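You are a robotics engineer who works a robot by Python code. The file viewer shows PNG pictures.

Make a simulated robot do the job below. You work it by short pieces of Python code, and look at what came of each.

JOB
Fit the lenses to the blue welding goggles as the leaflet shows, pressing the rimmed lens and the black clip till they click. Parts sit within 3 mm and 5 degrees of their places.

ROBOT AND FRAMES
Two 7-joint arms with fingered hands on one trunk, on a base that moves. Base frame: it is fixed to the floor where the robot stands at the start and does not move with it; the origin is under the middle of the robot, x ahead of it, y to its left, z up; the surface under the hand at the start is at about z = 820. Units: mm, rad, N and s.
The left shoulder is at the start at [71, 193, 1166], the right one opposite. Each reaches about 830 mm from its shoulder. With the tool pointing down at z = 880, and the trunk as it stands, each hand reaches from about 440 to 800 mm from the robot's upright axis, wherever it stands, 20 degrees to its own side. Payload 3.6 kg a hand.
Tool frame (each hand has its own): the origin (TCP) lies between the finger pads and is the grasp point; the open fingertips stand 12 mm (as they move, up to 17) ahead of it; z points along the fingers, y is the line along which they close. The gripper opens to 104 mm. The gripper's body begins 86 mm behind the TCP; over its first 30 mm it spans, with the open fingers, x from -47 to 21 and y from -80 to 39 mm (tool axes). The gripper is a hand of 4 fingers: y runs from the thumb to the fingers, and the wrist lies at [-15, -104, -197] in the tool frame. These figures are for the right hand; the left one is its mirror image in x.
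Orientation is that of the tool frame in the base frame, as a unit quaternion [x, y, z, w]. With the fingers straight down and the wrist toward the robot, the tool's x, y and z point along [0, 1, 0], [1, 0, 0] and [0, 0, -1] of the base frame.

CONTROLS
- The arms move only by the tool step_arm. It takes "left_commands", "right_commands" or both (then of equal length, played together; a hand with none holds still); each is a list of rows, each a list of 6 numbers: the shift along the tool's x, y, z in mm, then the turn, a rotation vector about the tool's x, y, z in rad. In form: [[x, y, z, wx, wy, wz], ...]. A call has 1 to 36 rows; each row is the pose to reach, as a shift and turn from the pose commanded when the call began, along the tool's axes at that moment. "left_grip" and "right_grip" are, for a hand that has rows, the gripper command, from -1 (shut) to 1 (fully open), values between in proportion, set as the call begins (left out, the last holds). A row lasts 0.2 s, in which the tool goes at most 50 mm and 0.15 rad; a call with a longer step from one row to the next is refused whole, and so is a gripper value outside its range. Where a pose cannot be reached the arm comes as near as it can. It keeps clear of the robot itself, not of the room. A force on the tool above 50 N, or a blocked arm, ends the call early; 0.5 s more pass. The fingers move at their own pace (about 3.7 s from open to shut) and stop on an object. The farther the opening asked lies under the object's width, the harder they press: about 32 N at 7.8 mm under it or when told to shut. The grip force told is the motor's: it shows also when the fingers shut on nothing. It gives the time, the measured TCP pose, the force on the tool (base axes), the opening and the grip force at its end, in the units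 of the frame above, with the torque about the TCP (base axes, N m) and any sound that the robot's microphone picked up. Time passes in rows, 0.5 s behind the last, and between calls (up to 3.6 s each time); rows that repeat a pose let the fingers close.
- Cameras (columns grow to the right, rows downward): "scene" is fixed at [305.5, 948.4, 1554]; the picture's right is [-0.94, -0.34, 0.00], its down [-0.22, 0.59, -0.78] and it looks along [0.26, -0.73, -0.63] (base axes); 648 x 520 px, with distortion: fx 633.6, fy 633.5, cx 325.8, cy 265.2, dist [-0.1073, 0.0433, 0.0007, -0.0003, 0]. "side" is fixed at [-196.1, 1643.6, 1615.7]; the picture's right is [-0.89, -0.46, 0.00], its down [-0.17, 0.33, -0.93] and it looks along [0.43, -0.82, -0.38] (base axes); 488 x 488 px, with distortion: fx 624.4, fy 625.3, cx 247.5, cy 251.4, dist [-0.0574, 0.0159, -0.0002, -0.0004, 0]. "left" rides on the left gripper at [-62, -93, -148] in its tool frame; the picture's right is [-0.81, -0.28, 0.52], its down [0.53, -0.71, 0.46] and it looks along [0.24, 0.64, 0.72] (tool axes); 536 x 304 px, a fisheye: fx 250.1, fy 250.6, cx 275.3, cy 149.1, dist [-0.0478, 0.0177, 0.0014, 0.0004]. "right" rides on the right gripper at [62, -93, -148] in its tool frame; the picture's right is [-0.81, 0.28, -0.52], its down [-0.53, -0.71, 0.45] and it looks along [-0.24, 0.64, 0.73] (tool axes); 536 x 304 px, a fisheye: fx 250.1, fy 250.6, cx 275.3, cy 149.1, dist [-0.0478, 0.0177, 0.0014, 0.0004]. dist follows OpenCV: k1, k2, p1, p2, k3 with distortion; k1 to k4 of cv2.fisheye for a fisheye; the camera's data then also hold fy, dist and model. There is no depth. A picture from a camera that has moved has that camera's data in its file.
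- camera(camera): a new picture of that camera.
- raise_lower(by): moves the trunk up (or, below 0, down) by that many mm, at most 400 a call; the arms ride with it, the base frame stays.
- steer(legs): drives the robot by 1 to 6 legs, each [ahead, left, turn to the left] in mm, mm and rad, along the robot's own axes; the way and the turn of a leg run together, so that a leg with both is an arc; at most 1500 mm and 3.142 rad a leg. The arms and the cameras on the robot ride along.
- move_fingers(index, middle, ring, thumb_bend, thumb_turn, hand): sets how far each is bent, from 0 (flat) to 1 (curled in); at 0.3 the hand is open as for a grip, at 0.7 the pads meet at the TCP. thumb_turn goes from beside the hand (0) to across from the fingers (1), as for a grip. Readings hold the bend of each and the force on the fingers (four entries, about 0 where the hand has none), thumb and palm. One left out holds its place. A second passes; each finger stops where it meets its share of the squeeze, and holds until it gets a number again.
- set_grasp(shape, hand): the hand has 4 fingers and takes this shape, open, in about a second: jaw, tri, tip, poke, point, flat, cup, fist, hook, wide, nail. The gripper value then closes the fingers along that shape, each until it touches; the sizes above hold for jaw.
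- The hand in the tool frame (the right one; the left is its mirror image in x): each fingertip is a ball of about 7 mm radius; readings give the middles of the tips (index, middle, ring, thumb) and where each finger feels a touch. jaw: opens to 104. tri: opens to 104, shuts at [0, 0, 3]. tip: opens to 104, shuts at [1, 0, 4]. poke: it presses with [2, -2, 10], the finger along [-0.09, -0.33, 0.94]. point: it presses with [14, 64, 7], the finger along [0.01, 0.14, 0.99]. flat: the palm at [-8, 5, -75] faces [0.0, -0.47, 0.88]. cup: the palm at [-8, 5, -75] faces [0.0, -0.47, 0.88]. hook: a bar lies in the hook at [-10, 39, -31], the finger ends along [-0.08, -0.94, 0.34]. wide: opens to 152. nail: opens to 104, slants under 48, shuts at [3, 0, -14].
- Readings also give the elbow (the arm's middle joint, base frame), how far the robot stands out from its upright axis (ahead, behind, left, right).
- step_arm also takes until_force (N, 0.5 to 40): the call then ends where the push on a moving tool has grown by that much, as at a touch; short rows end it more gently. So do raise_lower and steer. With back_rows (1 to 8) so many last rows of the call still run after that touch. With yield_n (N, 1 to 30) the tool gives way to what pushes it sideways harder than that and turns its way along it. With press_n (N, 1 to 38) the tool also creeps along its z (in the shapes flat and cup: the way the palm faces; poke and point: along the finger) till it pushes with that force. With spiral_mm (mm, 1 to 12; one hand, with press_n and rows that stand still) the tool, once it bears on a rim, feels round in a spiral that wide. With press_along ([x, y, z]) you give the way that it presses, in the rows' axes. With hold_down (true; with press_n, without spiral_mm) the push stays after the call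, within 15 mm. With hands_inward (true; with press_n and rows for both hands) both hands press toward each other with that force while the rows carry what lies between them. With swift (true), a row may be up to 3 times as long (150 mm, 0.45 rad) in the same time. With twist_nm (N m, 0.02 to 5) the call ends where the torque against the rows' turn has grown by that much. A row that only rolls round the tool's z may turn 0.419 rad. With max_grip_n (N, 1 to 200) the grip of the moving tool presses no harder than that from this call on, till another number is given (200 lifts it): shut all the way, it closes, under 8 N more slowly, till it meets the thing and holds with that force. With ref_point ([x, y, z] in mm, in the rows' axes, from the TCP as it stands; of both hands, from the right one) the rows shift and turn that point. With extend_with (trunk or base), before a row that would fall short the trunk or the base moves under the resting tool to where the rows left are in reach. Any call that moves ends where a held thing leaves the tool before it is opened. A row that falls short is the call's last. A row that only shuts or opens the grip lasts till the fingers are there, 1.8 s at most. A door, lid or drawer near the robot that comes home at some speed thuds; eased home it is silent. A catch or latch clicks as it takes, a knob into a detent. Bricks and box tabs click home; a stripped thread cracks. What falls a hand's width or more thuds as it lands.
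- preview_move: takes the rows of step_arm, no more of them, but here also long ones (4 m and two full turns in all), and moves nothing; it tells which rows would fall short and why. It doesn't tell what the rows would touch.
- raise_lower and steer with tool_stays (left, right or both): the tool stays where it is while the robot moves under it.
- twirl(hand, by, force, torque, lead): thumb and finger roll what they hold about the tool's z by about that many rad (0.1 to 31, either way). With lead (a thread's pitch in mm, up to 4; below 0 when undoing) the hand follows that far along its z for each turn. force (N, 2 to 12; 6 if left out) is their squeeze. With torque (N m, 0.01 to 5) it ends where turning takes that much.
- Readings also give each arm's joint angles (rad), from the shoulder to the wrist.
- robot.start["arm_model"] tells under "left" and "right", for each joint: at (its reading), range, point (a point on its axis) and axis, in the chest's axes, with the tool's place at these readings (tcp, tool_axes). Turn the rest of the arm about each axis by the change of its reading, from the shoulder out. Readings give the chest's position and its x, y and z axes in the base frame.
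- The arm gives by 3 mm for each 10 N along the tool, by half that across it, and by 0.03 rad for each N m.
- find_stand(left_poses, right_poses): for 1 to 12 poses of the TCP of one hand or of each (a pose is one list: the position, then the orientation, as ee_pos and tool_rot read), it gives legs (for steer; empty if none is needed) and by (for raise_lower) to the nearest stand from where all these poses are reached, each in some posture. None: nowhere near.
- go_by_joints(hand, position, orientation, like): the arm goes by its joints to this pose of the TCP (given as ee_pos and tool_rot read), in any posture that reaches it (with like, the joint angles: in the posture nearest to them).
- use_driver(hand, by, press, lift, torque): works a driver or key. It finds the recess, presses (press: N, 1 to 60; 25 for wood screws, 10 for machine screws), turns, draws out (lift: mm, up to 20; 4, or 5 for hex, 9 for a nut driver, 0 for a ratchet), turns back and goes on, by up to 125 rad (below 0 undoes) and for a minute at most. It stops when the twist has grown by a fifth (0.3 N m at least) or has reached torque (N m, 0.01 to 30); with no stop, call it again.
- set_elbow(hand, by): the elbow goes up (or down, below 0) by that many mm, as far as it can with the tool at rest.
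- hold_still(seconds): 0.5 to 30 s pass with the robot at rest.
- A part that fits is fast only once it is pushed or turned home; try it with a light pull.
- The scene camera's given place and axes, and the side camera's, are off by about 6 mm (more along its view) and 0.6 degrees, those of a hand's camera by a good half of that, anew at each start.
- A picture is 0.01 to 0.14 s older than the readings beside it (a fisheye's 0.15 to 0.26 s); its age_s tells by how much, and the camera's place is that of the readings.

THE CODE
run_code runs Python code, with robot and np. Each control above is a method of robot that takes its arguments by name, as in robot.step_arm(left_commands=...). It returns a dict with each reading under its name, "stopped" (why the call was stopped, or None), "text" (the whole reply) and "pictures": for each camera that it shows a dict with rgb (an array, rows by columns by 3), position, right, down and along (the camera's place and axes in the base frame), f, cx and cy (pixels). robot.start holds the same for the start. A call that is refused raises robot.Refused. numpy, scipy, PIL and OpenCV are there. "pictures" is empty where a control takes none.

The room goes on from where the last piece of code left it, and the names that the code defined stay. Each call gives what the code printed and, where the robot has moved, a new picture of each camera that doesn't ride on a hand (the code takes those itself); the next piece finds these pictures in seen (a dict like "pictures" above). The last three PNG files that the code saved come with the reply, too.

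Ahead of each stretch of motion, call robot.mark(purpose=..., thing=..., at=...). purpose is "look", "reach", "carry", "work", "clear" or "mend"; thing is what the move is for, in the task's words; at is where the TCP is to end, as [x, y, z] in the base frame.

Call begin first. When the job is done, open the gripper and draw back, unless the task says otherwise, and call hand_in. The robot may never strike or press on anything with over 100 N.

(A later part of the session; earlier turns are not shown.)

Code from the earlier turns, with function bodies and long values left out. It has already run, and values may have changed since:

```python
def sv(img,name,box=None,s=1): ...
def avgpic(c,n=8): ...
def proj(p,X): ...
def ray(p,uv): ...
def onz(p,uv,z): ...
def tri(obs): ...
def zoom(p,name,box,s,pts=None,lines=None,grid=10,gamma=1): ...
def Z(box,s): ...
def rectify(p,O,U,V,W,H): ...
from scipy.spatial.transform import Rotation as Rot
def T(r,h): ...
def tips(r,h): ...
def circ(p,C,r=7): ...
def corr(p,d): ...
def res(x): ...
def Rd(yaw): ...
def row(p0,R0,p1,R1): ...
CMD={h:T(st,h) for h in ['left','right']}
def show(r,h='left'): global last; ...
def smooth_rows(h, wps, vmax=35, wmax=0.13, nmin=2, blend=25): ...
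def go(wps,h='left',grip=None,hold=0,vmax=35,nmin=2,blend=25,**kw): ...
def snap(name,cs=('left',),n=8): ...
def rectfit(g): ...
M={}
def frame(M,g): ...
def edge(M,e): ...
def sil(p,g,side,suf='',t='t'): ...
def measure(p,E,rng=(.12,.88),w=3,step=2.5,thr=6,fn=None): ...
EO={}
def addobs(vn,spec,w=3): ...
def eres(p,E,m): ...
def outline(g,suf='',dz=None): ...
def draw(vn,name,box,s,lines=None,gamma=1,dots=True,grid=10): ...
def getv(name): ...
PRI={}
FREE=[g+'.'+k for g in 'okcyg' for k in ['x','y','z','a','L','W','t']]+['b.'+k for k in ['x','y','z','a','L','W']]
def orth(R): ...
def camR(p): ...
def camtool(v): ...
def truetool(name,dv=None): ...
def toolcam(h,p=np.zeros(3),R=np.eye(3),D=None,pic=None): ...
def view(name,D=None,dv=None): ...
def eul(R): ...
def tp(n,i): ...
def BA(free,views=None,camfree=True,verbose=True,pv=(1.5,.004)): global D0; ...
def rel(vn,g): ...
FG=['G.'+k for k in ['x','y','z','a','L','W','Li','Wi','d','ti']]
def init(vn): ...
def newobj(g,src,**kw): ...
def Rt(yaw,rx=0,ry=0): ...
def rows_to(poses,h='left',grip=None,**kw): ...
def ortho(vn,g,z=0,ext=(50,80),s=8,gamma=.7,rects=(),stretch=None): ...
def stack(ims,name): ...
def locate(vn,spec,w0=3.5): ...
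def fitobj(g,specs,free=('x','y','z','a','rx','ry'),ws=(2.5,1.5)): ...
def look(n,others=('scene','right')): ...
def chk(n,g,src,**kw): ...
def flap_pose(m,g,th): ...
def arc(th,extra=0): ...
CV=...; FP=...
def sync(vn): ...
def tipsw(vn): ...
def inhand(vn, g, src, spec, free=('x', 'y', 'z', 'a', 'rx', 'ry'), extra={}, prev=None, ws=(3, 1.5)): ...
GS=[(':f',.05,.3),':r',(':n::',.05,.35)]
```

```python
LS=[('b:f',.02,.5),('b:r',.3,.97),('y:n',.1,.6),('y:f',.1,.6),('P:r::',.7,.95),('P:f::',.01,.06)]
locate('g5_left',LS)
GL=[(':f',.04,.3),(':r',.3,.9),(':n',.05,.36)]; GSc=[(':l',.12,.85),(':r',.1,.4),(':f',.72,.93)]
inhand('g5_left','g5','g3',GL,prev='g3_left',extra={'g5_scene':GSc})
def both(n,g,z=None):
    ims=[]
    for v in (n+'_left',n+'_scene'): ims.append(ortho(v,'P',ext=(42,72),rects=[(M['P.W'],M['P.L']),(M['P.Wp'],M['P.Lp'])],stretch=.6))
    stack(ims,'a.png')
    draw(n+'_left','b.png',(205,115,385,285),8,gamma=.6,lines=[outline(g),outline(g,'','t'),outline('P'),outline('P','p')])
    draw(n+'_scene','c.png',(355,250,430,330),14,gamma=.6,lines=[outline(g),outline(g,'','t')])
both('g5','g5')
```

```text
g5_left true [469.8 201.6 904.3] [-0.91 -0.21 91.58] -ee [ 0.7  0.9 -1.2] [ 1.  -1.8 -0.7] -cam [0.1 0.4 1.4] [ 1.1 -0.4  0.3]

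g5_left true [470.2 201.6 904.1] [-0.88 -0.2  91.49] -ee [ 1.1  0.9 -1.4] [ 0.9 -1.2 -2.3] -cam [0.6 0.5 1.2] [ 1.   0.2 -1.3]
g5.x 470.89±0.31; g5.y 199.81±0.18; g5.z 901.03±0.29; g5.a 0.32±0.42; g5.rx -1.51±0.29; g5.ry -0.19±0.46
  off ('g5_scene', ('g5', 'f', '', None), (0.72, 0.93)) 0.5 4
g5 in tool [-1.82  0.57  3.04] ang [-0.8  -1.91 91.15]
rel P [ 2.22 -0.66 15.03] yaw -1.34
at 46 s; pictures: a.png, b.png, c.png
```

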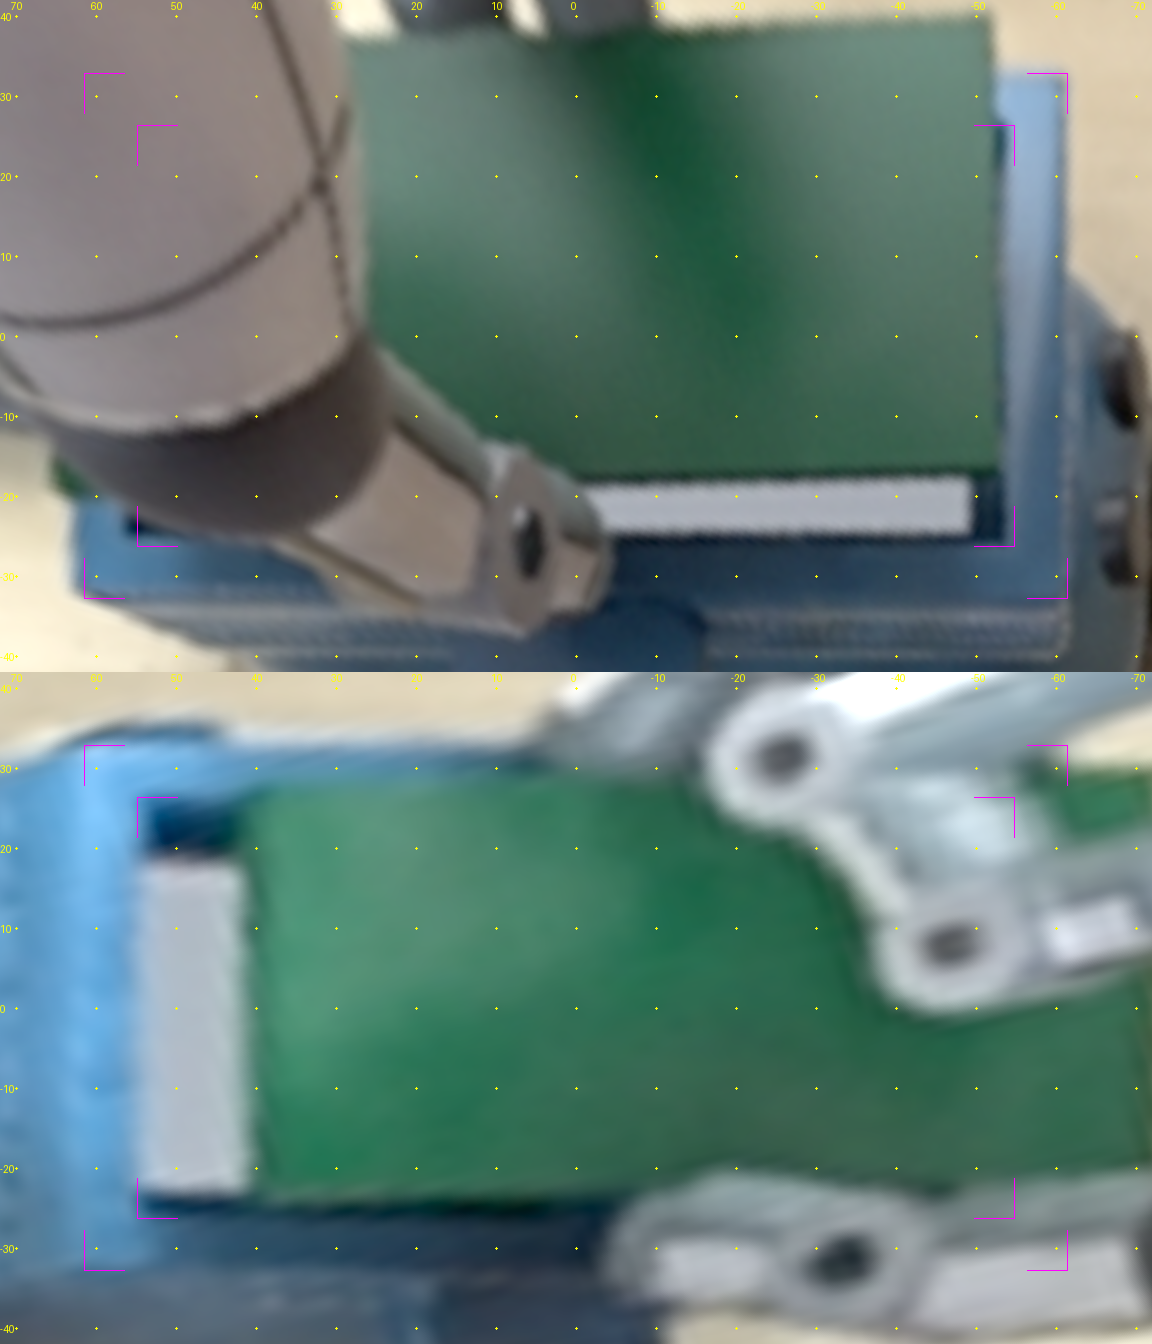

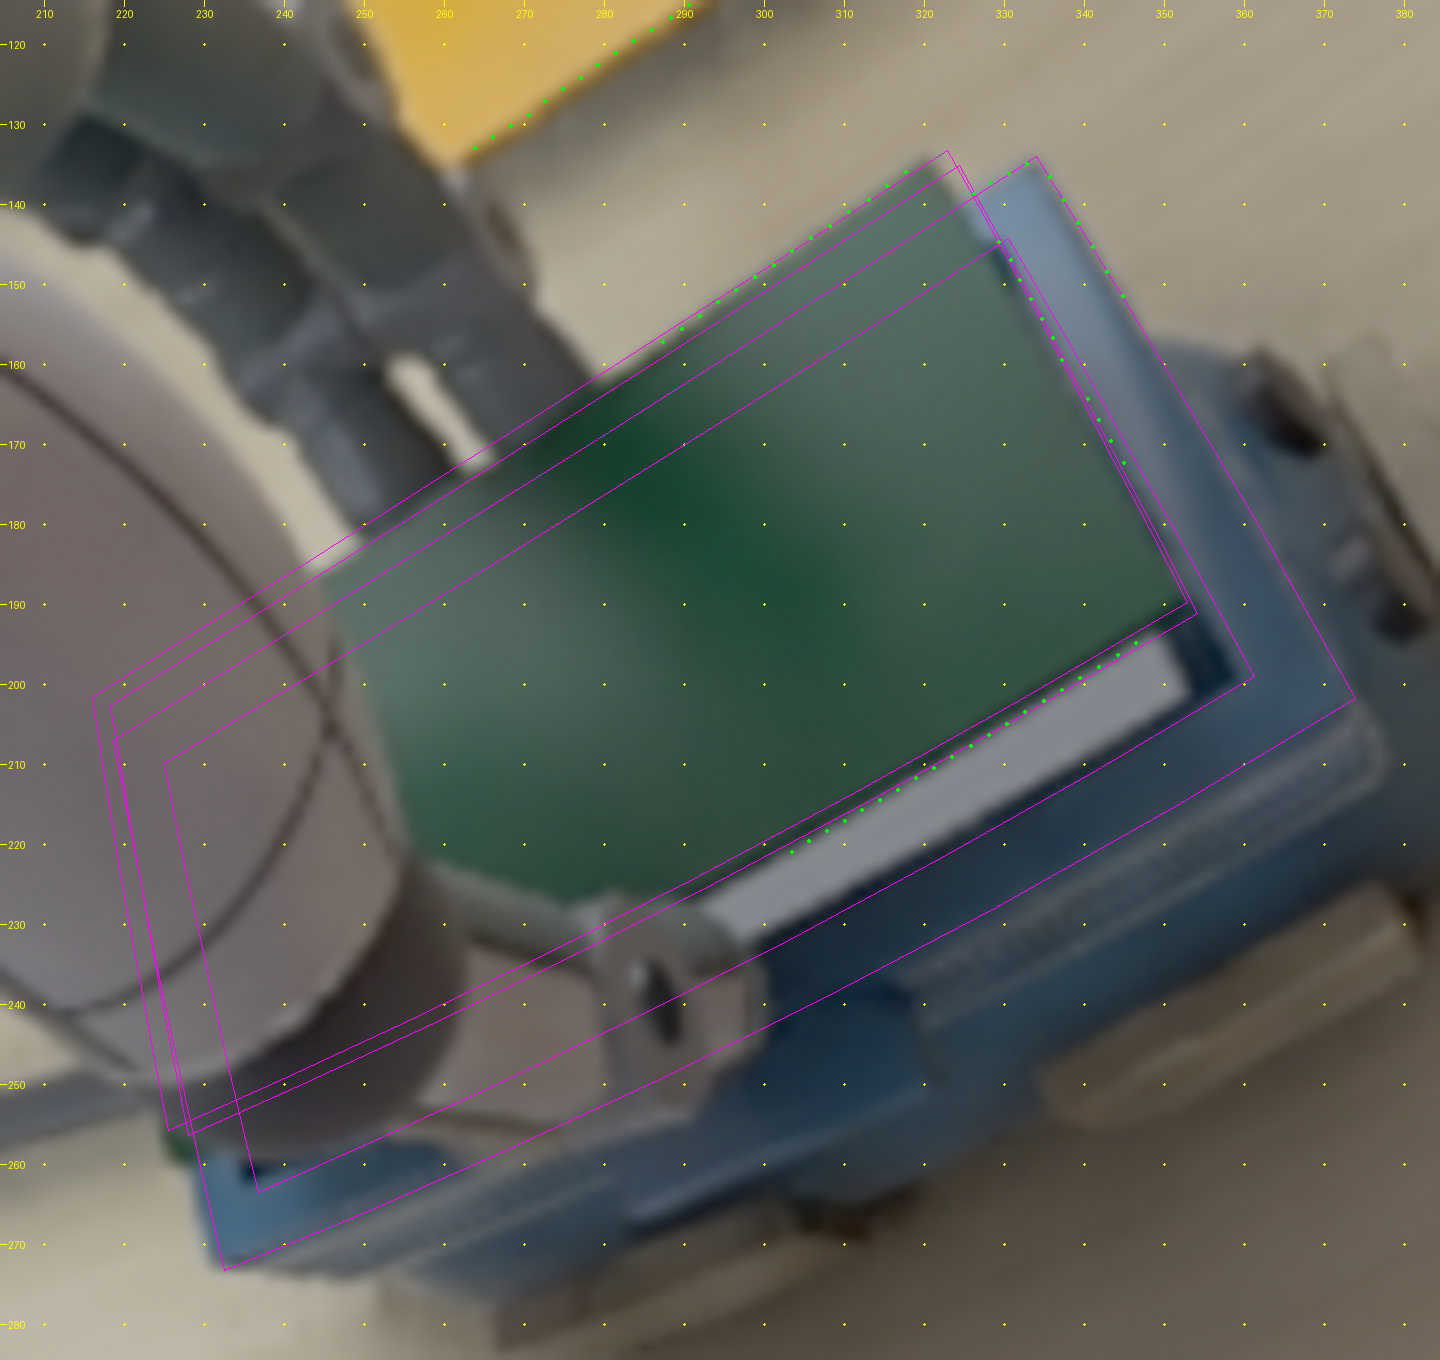

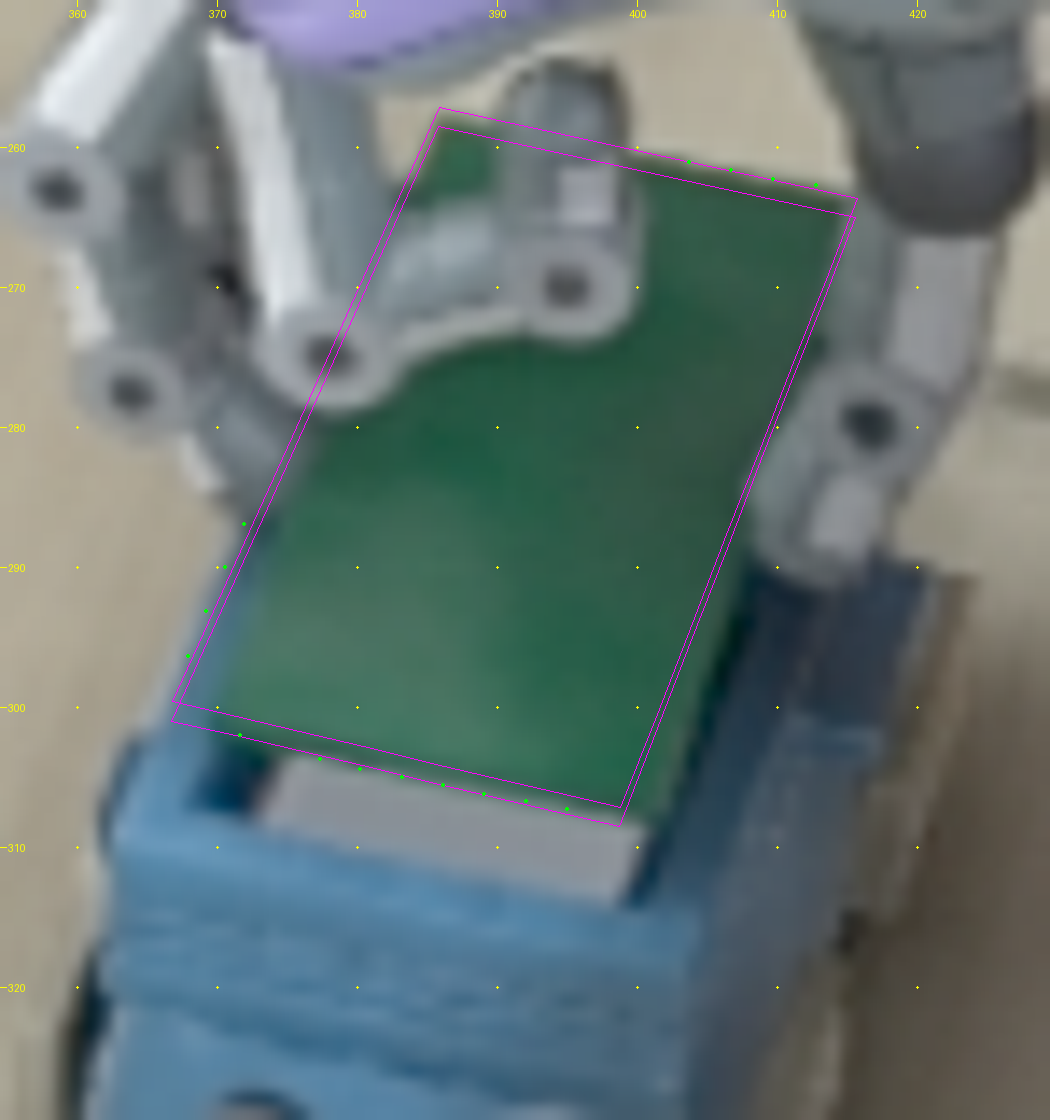

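```python
def addc(vn,e,rng,fn,w=2.5,thr=2,step=2.):
    m=measure(view(vn),edge(M,e),rng,w,step=step,thr=thr,fn=fn)
    if len(m)>=3: EO[(vn,e,rng)]=m
    else: EO.pop((vn,e,rng),None); print('none',vn,e)
def addp(vn,e,pts):   # hand-picked points on an edge
    EO[(vn,e,('p',)+tuple(np.round(pts[0],0)))]=np.array(pts,float)
def drop(g,vn=None):
    for k in list(EO):
        if k[1][0]==g and vn in(None,k[0]): del EO[k]
drop('g5'); M.update({'g5.x':468.6,'g5.y':201.3,'g5.a':1.6,'g5.z':901.5,'g5.rx':0,'g5.ry':0}); M['P.y']+=1
GB=[0,1,-1]; GR=[-.5,1,-.5]; LU=[.33,.33,.33]
def green_obs(n,g,w):
    addobs(n+'_left',[(g+':f',.04,.3),(g+':n',.05,.36),(g+':r',.86,.97)],w=w)
    addc(n+'_left',(g,'r','',None),(.1,.7),GR,w)
    addc(n+'_left',(g,'n','',None),(.05,.36),GB,min(w,1.5)) if False else None
    addobs(n+'_scene',[(g+':l',.12,.8),(g+':r',.12,.45),(g+':r',.88,.95),(g+':f',.03,.1)],w=min(w,1.5))
    addc(n+'_scene',(g,'f','',None),(.72,.95),GB,w)
    addc(n+'_scene',(g,'n','',None),(.62,.92),[0,1,0],1.5)
def pocket_obs(n):
    addobs(n+'_left',[('P:r:p:',.03,.13),('P:r:p:',.85,.97),('P:l::',.03,.14),('P:r::',.7,.95),('P:f::',.01,.055)],w=1.5)
for w in(2.5,1.5):
    green_obs('g5','g5',w); pocket_obs('g5')
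    PRI['g5.rx']=(0,1.5); PRI['g5.ry']=(0,1.)
    BA(FREE+FG+FP+['o1.'+k for k in 'xyza']+['g5.'+k for k in ['x','y','z','a','rx','ry']],views=CV+['g2_left','g5_left','g5_scene'],verbose=w==1.5,pv=(1.2,.003))
def relP(g): c,R=frame(M,'P'); print(g,'rel P',((frame(M,g)[0]-c)@R).round(2),'yaw',round(M[g+'.a']-M['P.a'],2))
rel('g5_left','g5'); relP('g5'); both('g5','g5')
```

```text
none g5_scene ('g5', 'f', '', None)
{'scene': array([ 3.367,  2.191, -3.221,  0.001, -0.008,  0.003]), 'side': array([ 0.44 ,  0.452, -5.215, -0.   ,  0.   , -0.003]), 'left': array([ 3.993, -1.726,  6.464, -0.003,  0.007,  0.001]), 'right': array([-0.255,  0.353, -3.752, -0.003, -0.002,  0.002])}
f2_left true [445.8 200.1 898.3] [-0.16 -0.26  4.69] -ee [ 1.  -0.6 -1. ] [-0.5 -0.6 -2.1] -cam [-0.   0.6 -1. ] [ 1.8 -0.2 -0.3]
g1_left true [593.8  55.4 883.6] [ 0.08  0.13 91.65] -ee [-0.7  1.5 -0.6] [-0.8 -0.1 -2.3] -cam [-0.4 -1.2  0. ] [0.4 1.  0.9]
g2_left true [594.3  52.3 841. ] [-1.09  0.3  91.59] -ee [-0.8 -0.2 -1. ] [-2.2  0.7 -0.5] -cam [-0.8 -0.   0.6] [ 0.8 -1.2 -1. ]
g5_left true [469.7 201.1 903.9] [-0.97 -0.19 91.6 ] -ee [ 0.6  0.4 -1.6] [ 0.8 -2.7 -0.4] -cam [ 0. -0.  1.] [ 0.9 -1.3  0.7]
h1_left true [401.8 350.1 905.5] [-0.17  0.03  2.07] -ee [-0.7  3.3  0.3] [-0.8 -3.6 14.1] -cam [-1.9  0.2  1.4] [-0.4  1.3 13.9]
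h2_left true [404.4 349.1 840.9] [-0.18  0.01  1.3 ] -ee [-0.2 -0.2 -0.1] [ 0.9  0.2 -1.4] -cam [-0.2 -0.1 -0.3] [0.9 0.5 0.6]
h4_left true [461.3 200.1 898.2] [-0.14  0.15  1.31] -ee [-0.2 -0.2 -0.2] [ 1.5  0.6 -1.1] -cam [-0.4 -0.2  0.5] [ 0.6  1.6 -0.9]
h5_left true [447.6 210.  896.9] [-0.23  0.06  6.33] -ee [-0.1 -0.8 -0.7] [ 0.  -1.1 -1.6] -cam [0.4 0.3 0.7] [ 0.9 -1.1  0.3]
s0_left true [ 350.   465.7 1086.6] [ 0.06  0.   90.06] -ee [-0.4  0.5 -1. ] [-1.5 -0.3  1. ] -cam [-0.1 -0.3 -1.1] [-0.5  1.5  0.1]
s0_right true [ 350.6   54.2 1161.7] [-0.1   0.02 90.01] -ee [-0.   0.  -1.3] [-0.3  1.1  0.2] -cam [ 1.1 -0.   0.8] [ 0.7 -0.7 -0.6]
o.x 405.81±0.36; o.y 349.40±0.40; o.z 838.32±0.60; o.a 1.49±0.18; o.L 108.26±0.40; o.W 50.93±0.26; o.t 0.95±0.68; k.x 513.60±0.36; k.y 360.88±0.35; k.z 834.87±0.60; k.a -6.24±0.27; k.L 117.94±0.52; k.W 58.77±0.48; k.t 3.71±0.77; c.x 585.99±0.45; c.y 354.82±0.45; c.z 836.40±0.63; c.a 1.37±0.33; c.L 108.63±0.45; c.W 50.38±0.42; c.t 0.73±0.48; y.x 624.63±0.39; y.y 205.63±0.54; y.z 837.97±0.56; y.a 1.50±0.28; y.L 107.44±0.64; y.W 50.65±0.45; y.t 0.69±0.54; g.x 593.61±0.37; g.y 54.34±0.45; g.z 837.52±0.48; g.a 1.62±0.22; g.L 107.66±0.42; g.W 50.73±0.22; g.t 2.90±0.32; b.x 509.42±0.28; b.y 202.57±0.31; b.z 826.85±0.44; b.a 1.51±0.09; b.L 460.12±0.66; b.W 340.32±0.59; G.x 469.44±0.30; G.y 201.79±0.34; G.z 873.99±0.48; G.a 1.76±0.39; G.L 123.53±0.49; G.W 66.53±0.58; G.Li 98.30±0.65; G.Wi 42.15±0.51; G.d 2.51±0.78; G.ti 11.65±0.60; P.x 468.53±0.33; P.y 200.68±0.47; P.z 886.07±0.47; P.a 1.38±0.18; P.L 123.73±0.36; P.W 65.91±0.60; P.Lp 109.14±0.34; P.Wp 52.30±0.44; o1.x 450.99±0.36; o1.y 210.15±0.58; o1.z 877.73±0.62; o1.a 6.17±0.19; g5.x 468.68±0.24; g5.y 199.98±0.51; g5.z 901.19±0.53; g5.a 2.77±0.19; g5.rx -1.49±0.24; g5.ry 0.16±0.41
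  off ('s0_right', ('G', 'f', 'i', 'ti'), (0.15, 0.7)) 0.58 7
g5 in tool [-1.12 -1.09  2.73] ang [-0.44 -2.19 88.8 ]
g5 rel P [ 0.13 -0.7  15.12] yaw 1.39
at 46 s; pictures: a.png, b.png, c.png
```

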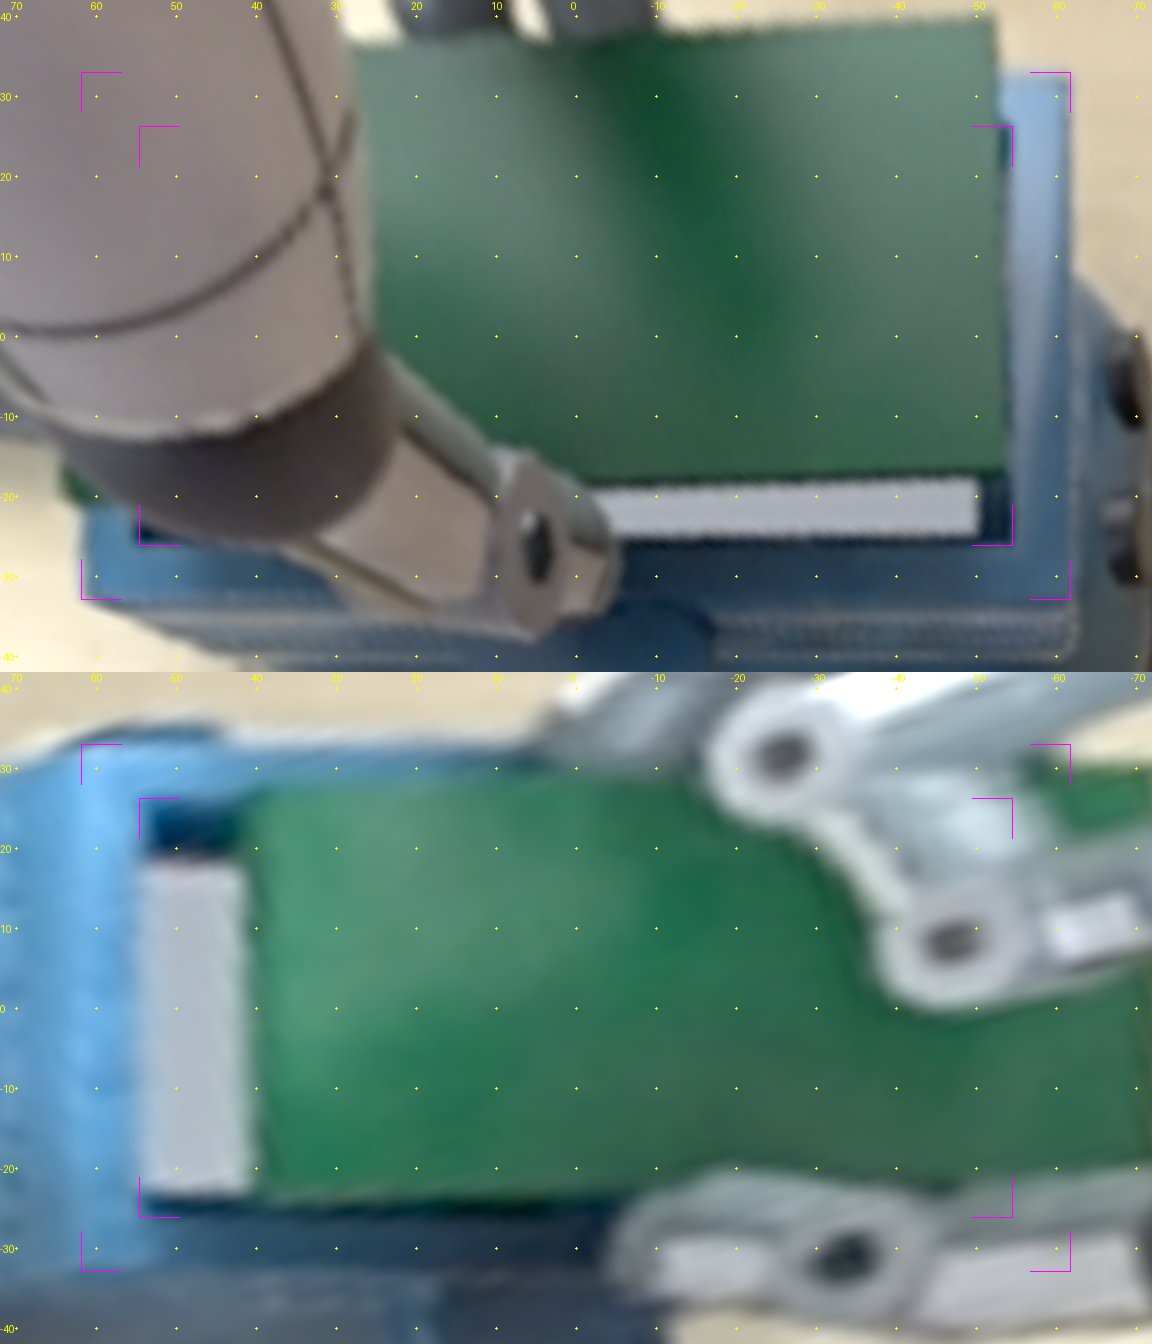

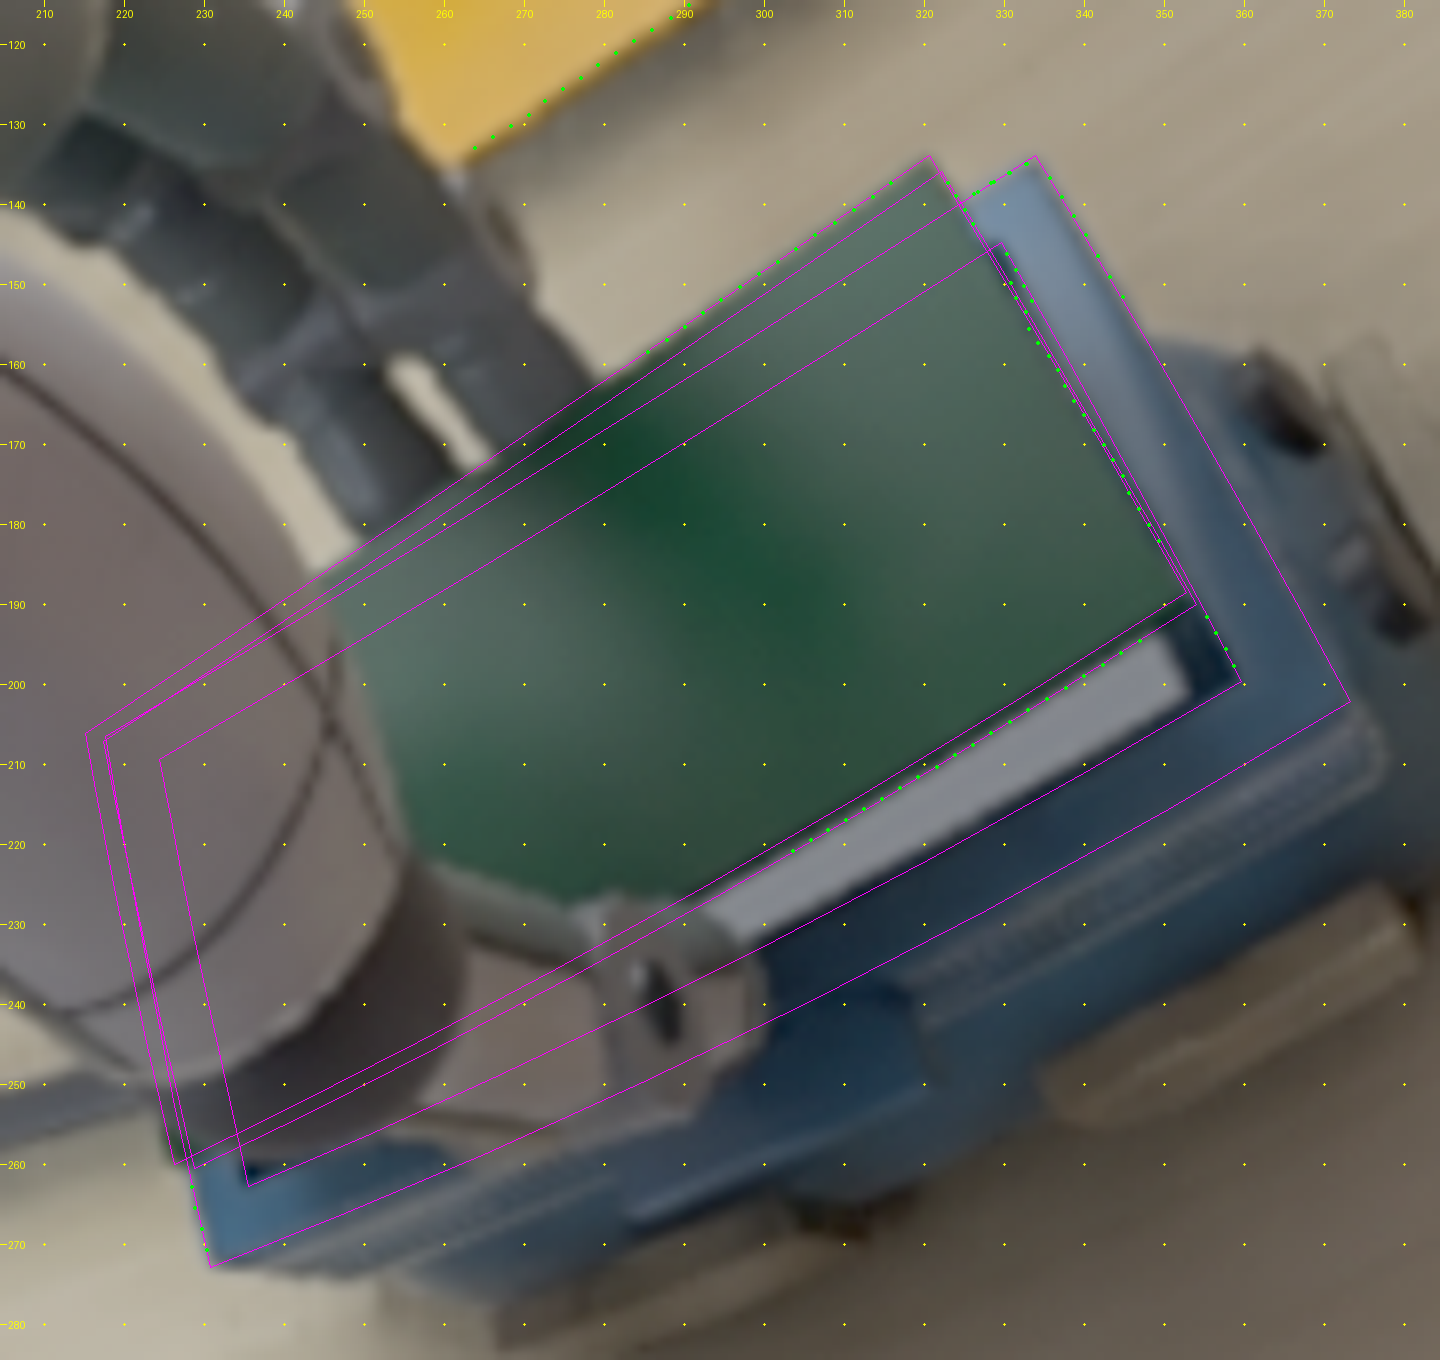

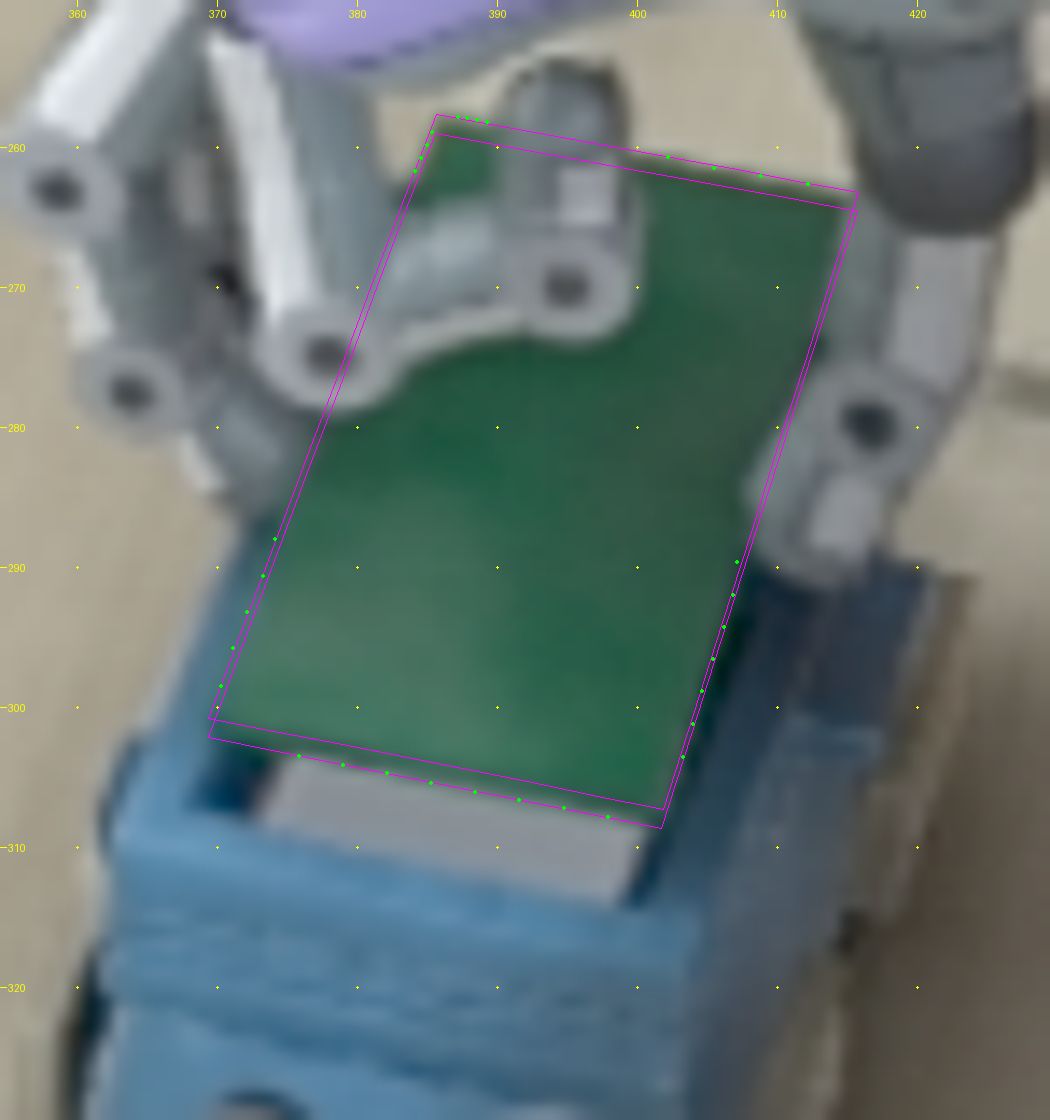

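```python
def align(vn,g,z,tilt=.8,off=(0,0),n=2,**kw):
    p,R=truetool(vn); CMD['left']=(p,R); c,Rg=frame(M,g); cP,RP=frame(M,'P')
    rv=Rot.from_matrix(RP@Rg.T).as_rotvec()*[tilt,tilt,1]; dR=Rot.from_rotvec(rv).as_matrix()
    q=cP+dR@(p-c)+[off[0],off[1],0]; q[2]=z; print('move',(q-p).round(2),np.degrees(rv).round(2))
    return rows_to([(p+(q-p)*t,Rot.from_rotvec(rv*t).as_matrix()@R) for t in np.linspace(0,1,n+1)[1:]],**kw)
M['g5.L']=108; M['g5.y']+=.25
r=align('g5_left','g5',900.2)
def meas_green(n,src,prev):
    look(n,('scene',)); locate(n+'_left',LS,w0=2.5)
    newobj(n,src); p0,R0=truetool(prev); p1,R1=truetool(n+'_left'); c,R=frame(M,src); c=p1+R1@R0.T@(c-p0); e=Rot.from_matrix(R1@R0.T@R).as_euler('xyz',degrees=True)
    M.update({n+'.x':c[0],n+'.y':c[1],n+'.z':c[2],n+'.rx':e[0],n+'.ry':e[1],n+'.a':e[2]})
    PRI[n+'.rx']=(0,2); PRI[n+'.ry']=(0,1.)
    for w in(2.5,1.5,1.5):
        green_obs(n,n,w); pocket_obs(n)
        BA([n+'.'+k for k in ['x','y','z','a','rx','ry']],views=[n+'_left',n+'_scene'],camfree=False,verbose=False,pv=(1.2,.003))
    print({k:round(M[n+'.'+k],2) for k in ['x','y','z','a','rx','ry']},truetool(n+'_left')[0]); rel(n+'_left',n); relP(n); both(n,n)
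meas_green('g6','g5','g5_left')
```

```text
move [-0.13  0.37 -3.74] [ 1.2  -0.09 -1.4 ]
t 47.0 stopped None pos [470.1 202.2 900.7] eul [-0.98 -1.29 90.82] F [0.7, 0.2, -1.0] Tq [0.0, -0.01, 0.03] w 45.7 gf 6.5
  tips [[-7.9, 29.6, 4.7], [9.0, 29.1, 4.2], [24.9, -4.8, -65.0], [-0.8, -33.0, 2.7]] ff [3.2, 2.8, 0.0, 0.0, 5.9, 0.0] bend [0.53, 0.53, 1.0, 0.52, 1.0]
   left_touch [[-7.9, 23.7, 4.7], [9.9, 23.5, 4.3], None, [-0.9, -26.8, 3.6]]
   left joints allow a turn about the tool's z of [4.014, -0.524]
camtool [469.788 202.889 900.358] [-1.12 -1.36 90.68]
g6_left true [468.9 202.5 899.9] [-1.05 -1.32 90.68] -ee [-1.2  0.3 -0.8] [ 0.6 -1.3 -2.5] -cam [-0.9 -0.4 -0.4] [-0.6  1.1 -0. ]

none g6_left ('g6', 'r', '', 't')
{'x': np.float64(467.88), 'y': np.float64(202.0), 'z': np.float64(897.22), 'a': np.float64(0.89), 'rx': np.float64(-0.34), 'ry': np.float64(0.21)} [468.959 202.274 899.816]
g6 in tool [-0.33 -1.13  2.57] ang [-0.3  -2.33 89.8 ]
g6 rel P [-0.61  1.33 11.15] yaw -0.49
at 47 s; pictures: scene, side, a.png, b.png, c.png
```

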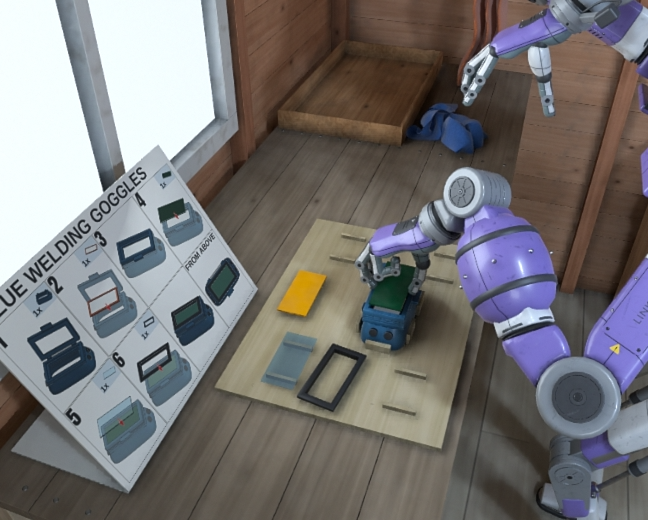

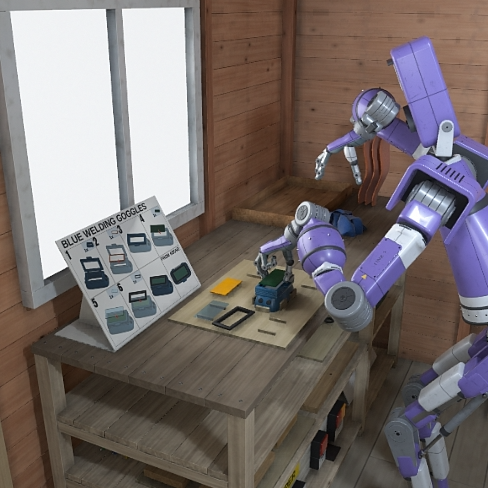

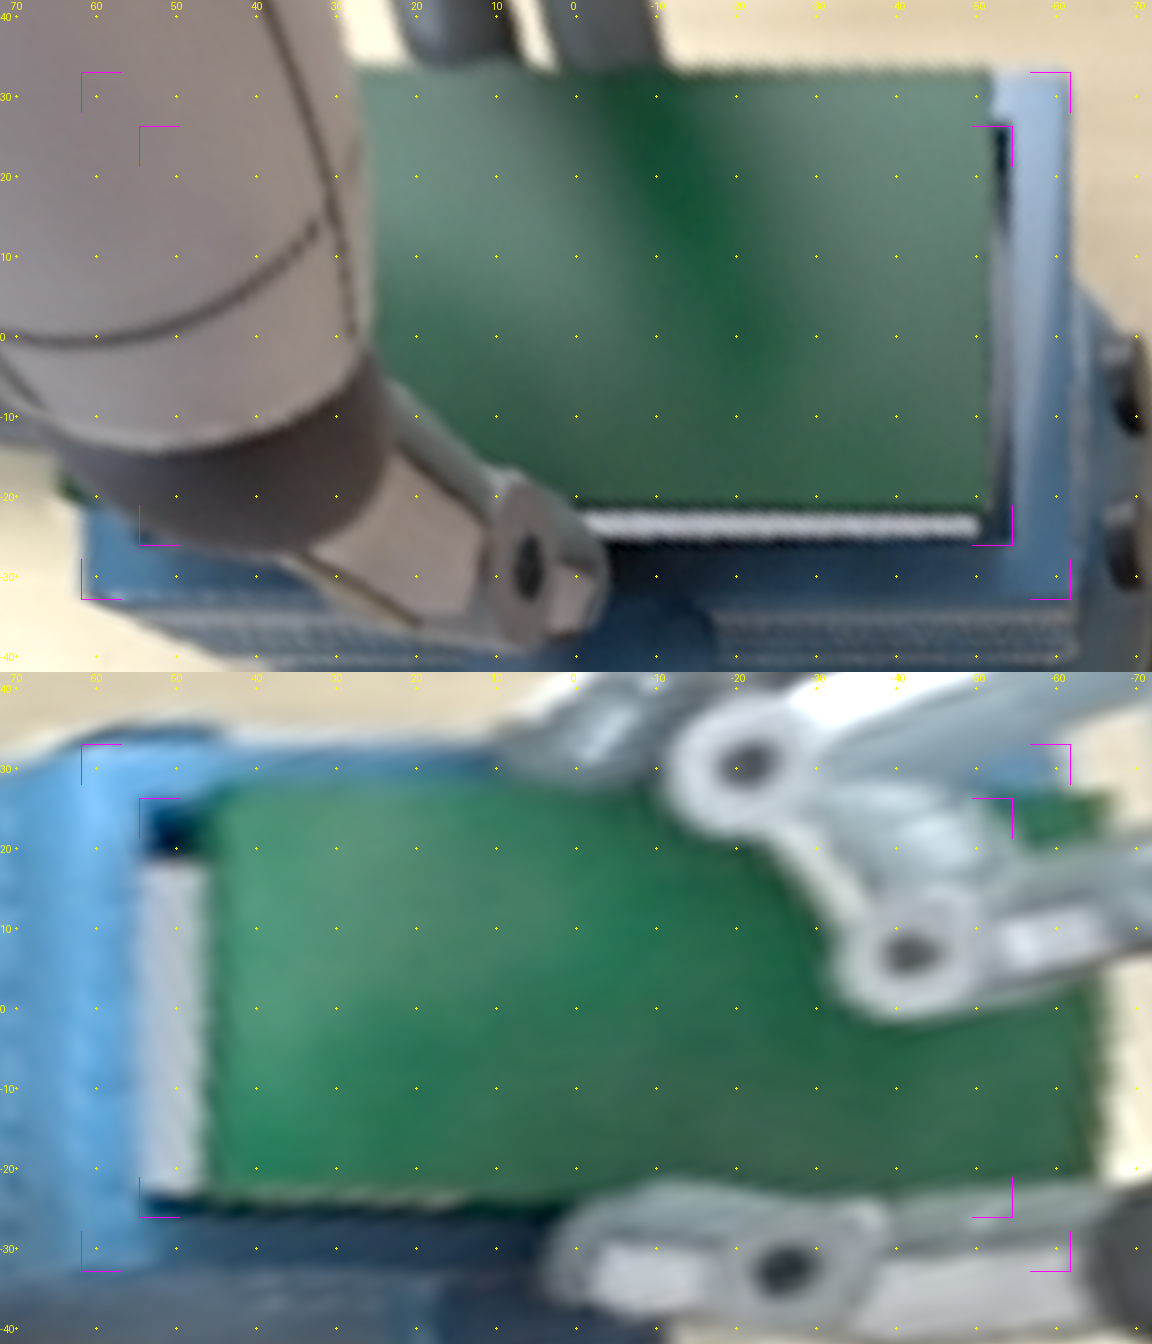

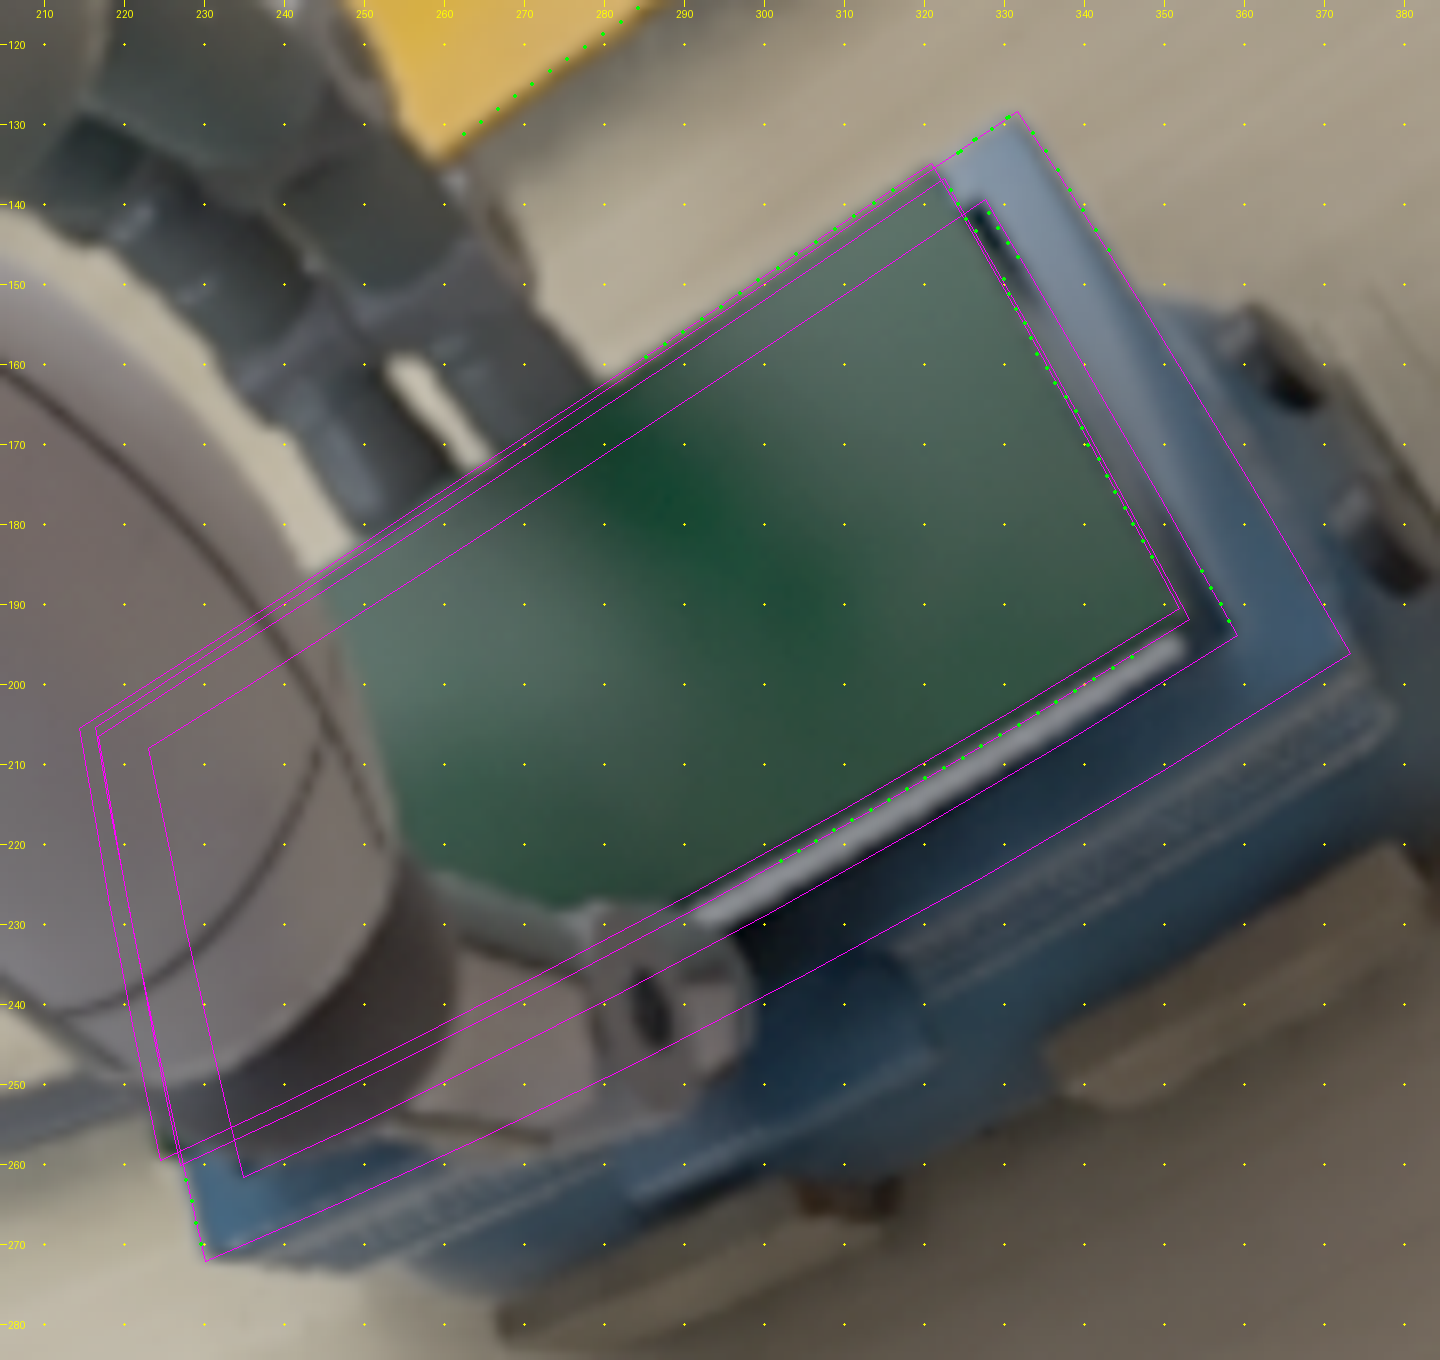

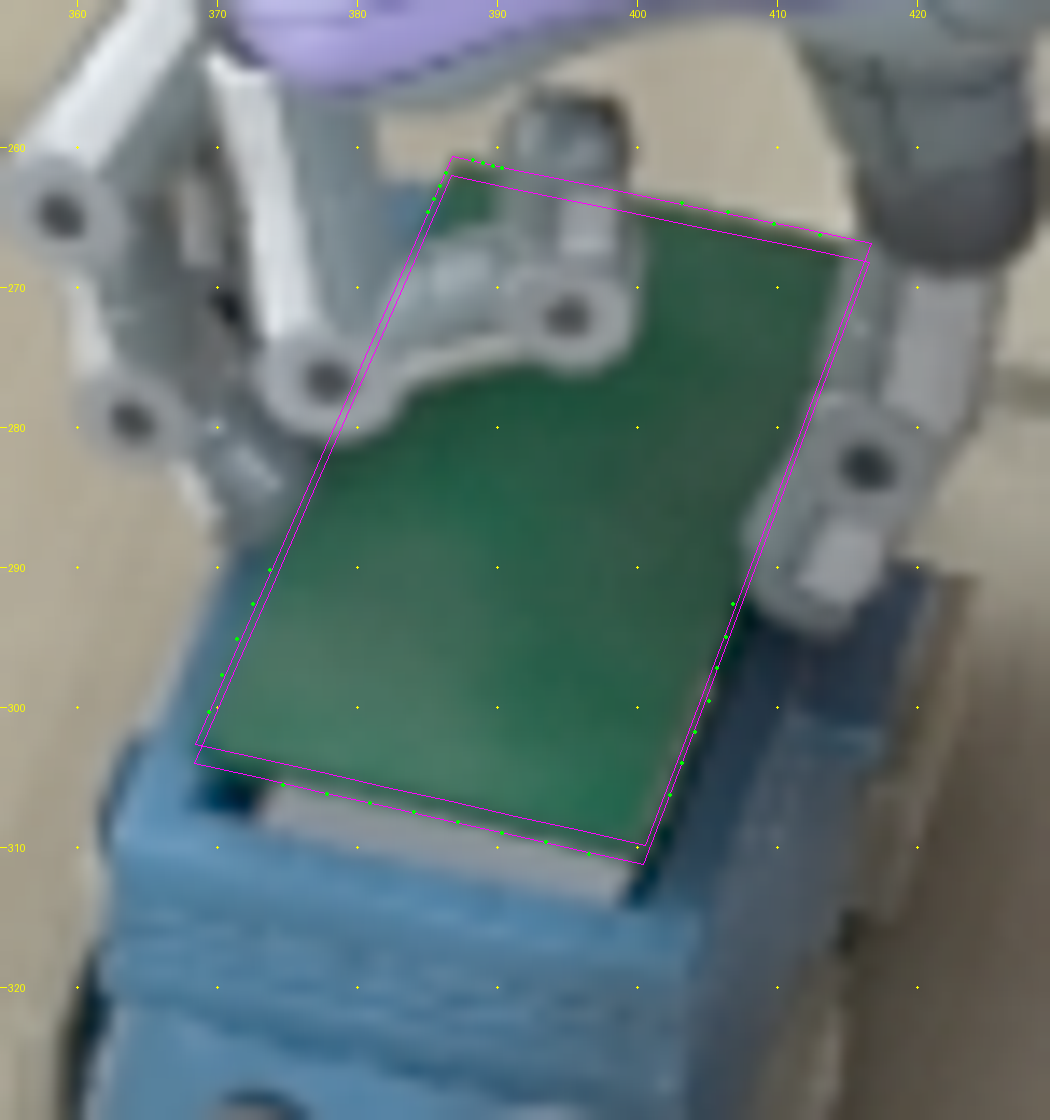

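```python
r=align('g6_left','g6',899.7,tilt=0,off=(-.15,.1),n=1)
meas_green('g7','g6','g6_left')
```

```text
move [ 0.49 -1.21 -0.12] [ 0.   -0.    0.49]
t 47.6 stopped None pos [470.3 201.6 902.3] eul [-1.15 -1.29 91.15] F [0.3, 0.2, -0.4] Tq [0.02, 0.01, 0.01] w 45.7 gf 5.9
  tips [[-7.9, 29.6, 4.7], [9.0, 29.1, 4.2], [24.9, -4.8, -65.0], [-0.8, -33.0, 2.7]] ff [3.2, 2.7, 0.0, 0.0, 5.8, 0.1] bend [0.53, 0.53, 1.0, 0.52, 1.0]
   left_touch [[-8.2, 23.9, 3.7], [9.3, 23.8, 3.9], None, [-1.7, -27.2, 3.3]]
   left joints allow a turn about the tool's z of [4.014, -0.524]
camtool [469.953 201.306 900.256] [-1.06 -1.36 91.18]
none g7_left ('P', 'f', '', None)
g7_left true [468.6 201.9 900.1] [-1.12 -1.38 90.83] -ee [-1.7  0.3 -2.2] [ 1.6  0.5 -5.5] -cam [-1.3  0.6 -0.1] [ 0.3 -1.  -6.1]

none g7_left ('g7', 'r', '', 't')
none g7_left ('g7', 'r', '', 't')
{'x': np.float64(468.04), 'y': np.float64(201.38), 'z': np.float64(897.53), 'a': np.float64(0.67), 'rx': np.float64(-0.39), 'ry': np.float64(0.41)} [469.212 201.768 899.65 ]
g7 in tool [-0.42 -1.21  2.09] ang [-0.16 -2.58 90.04]
g7 rel P [-0.47  0.71 11.46] yaw -0.71
at 48 s; pictures: scene, side, a.png, b.png, c.png
```

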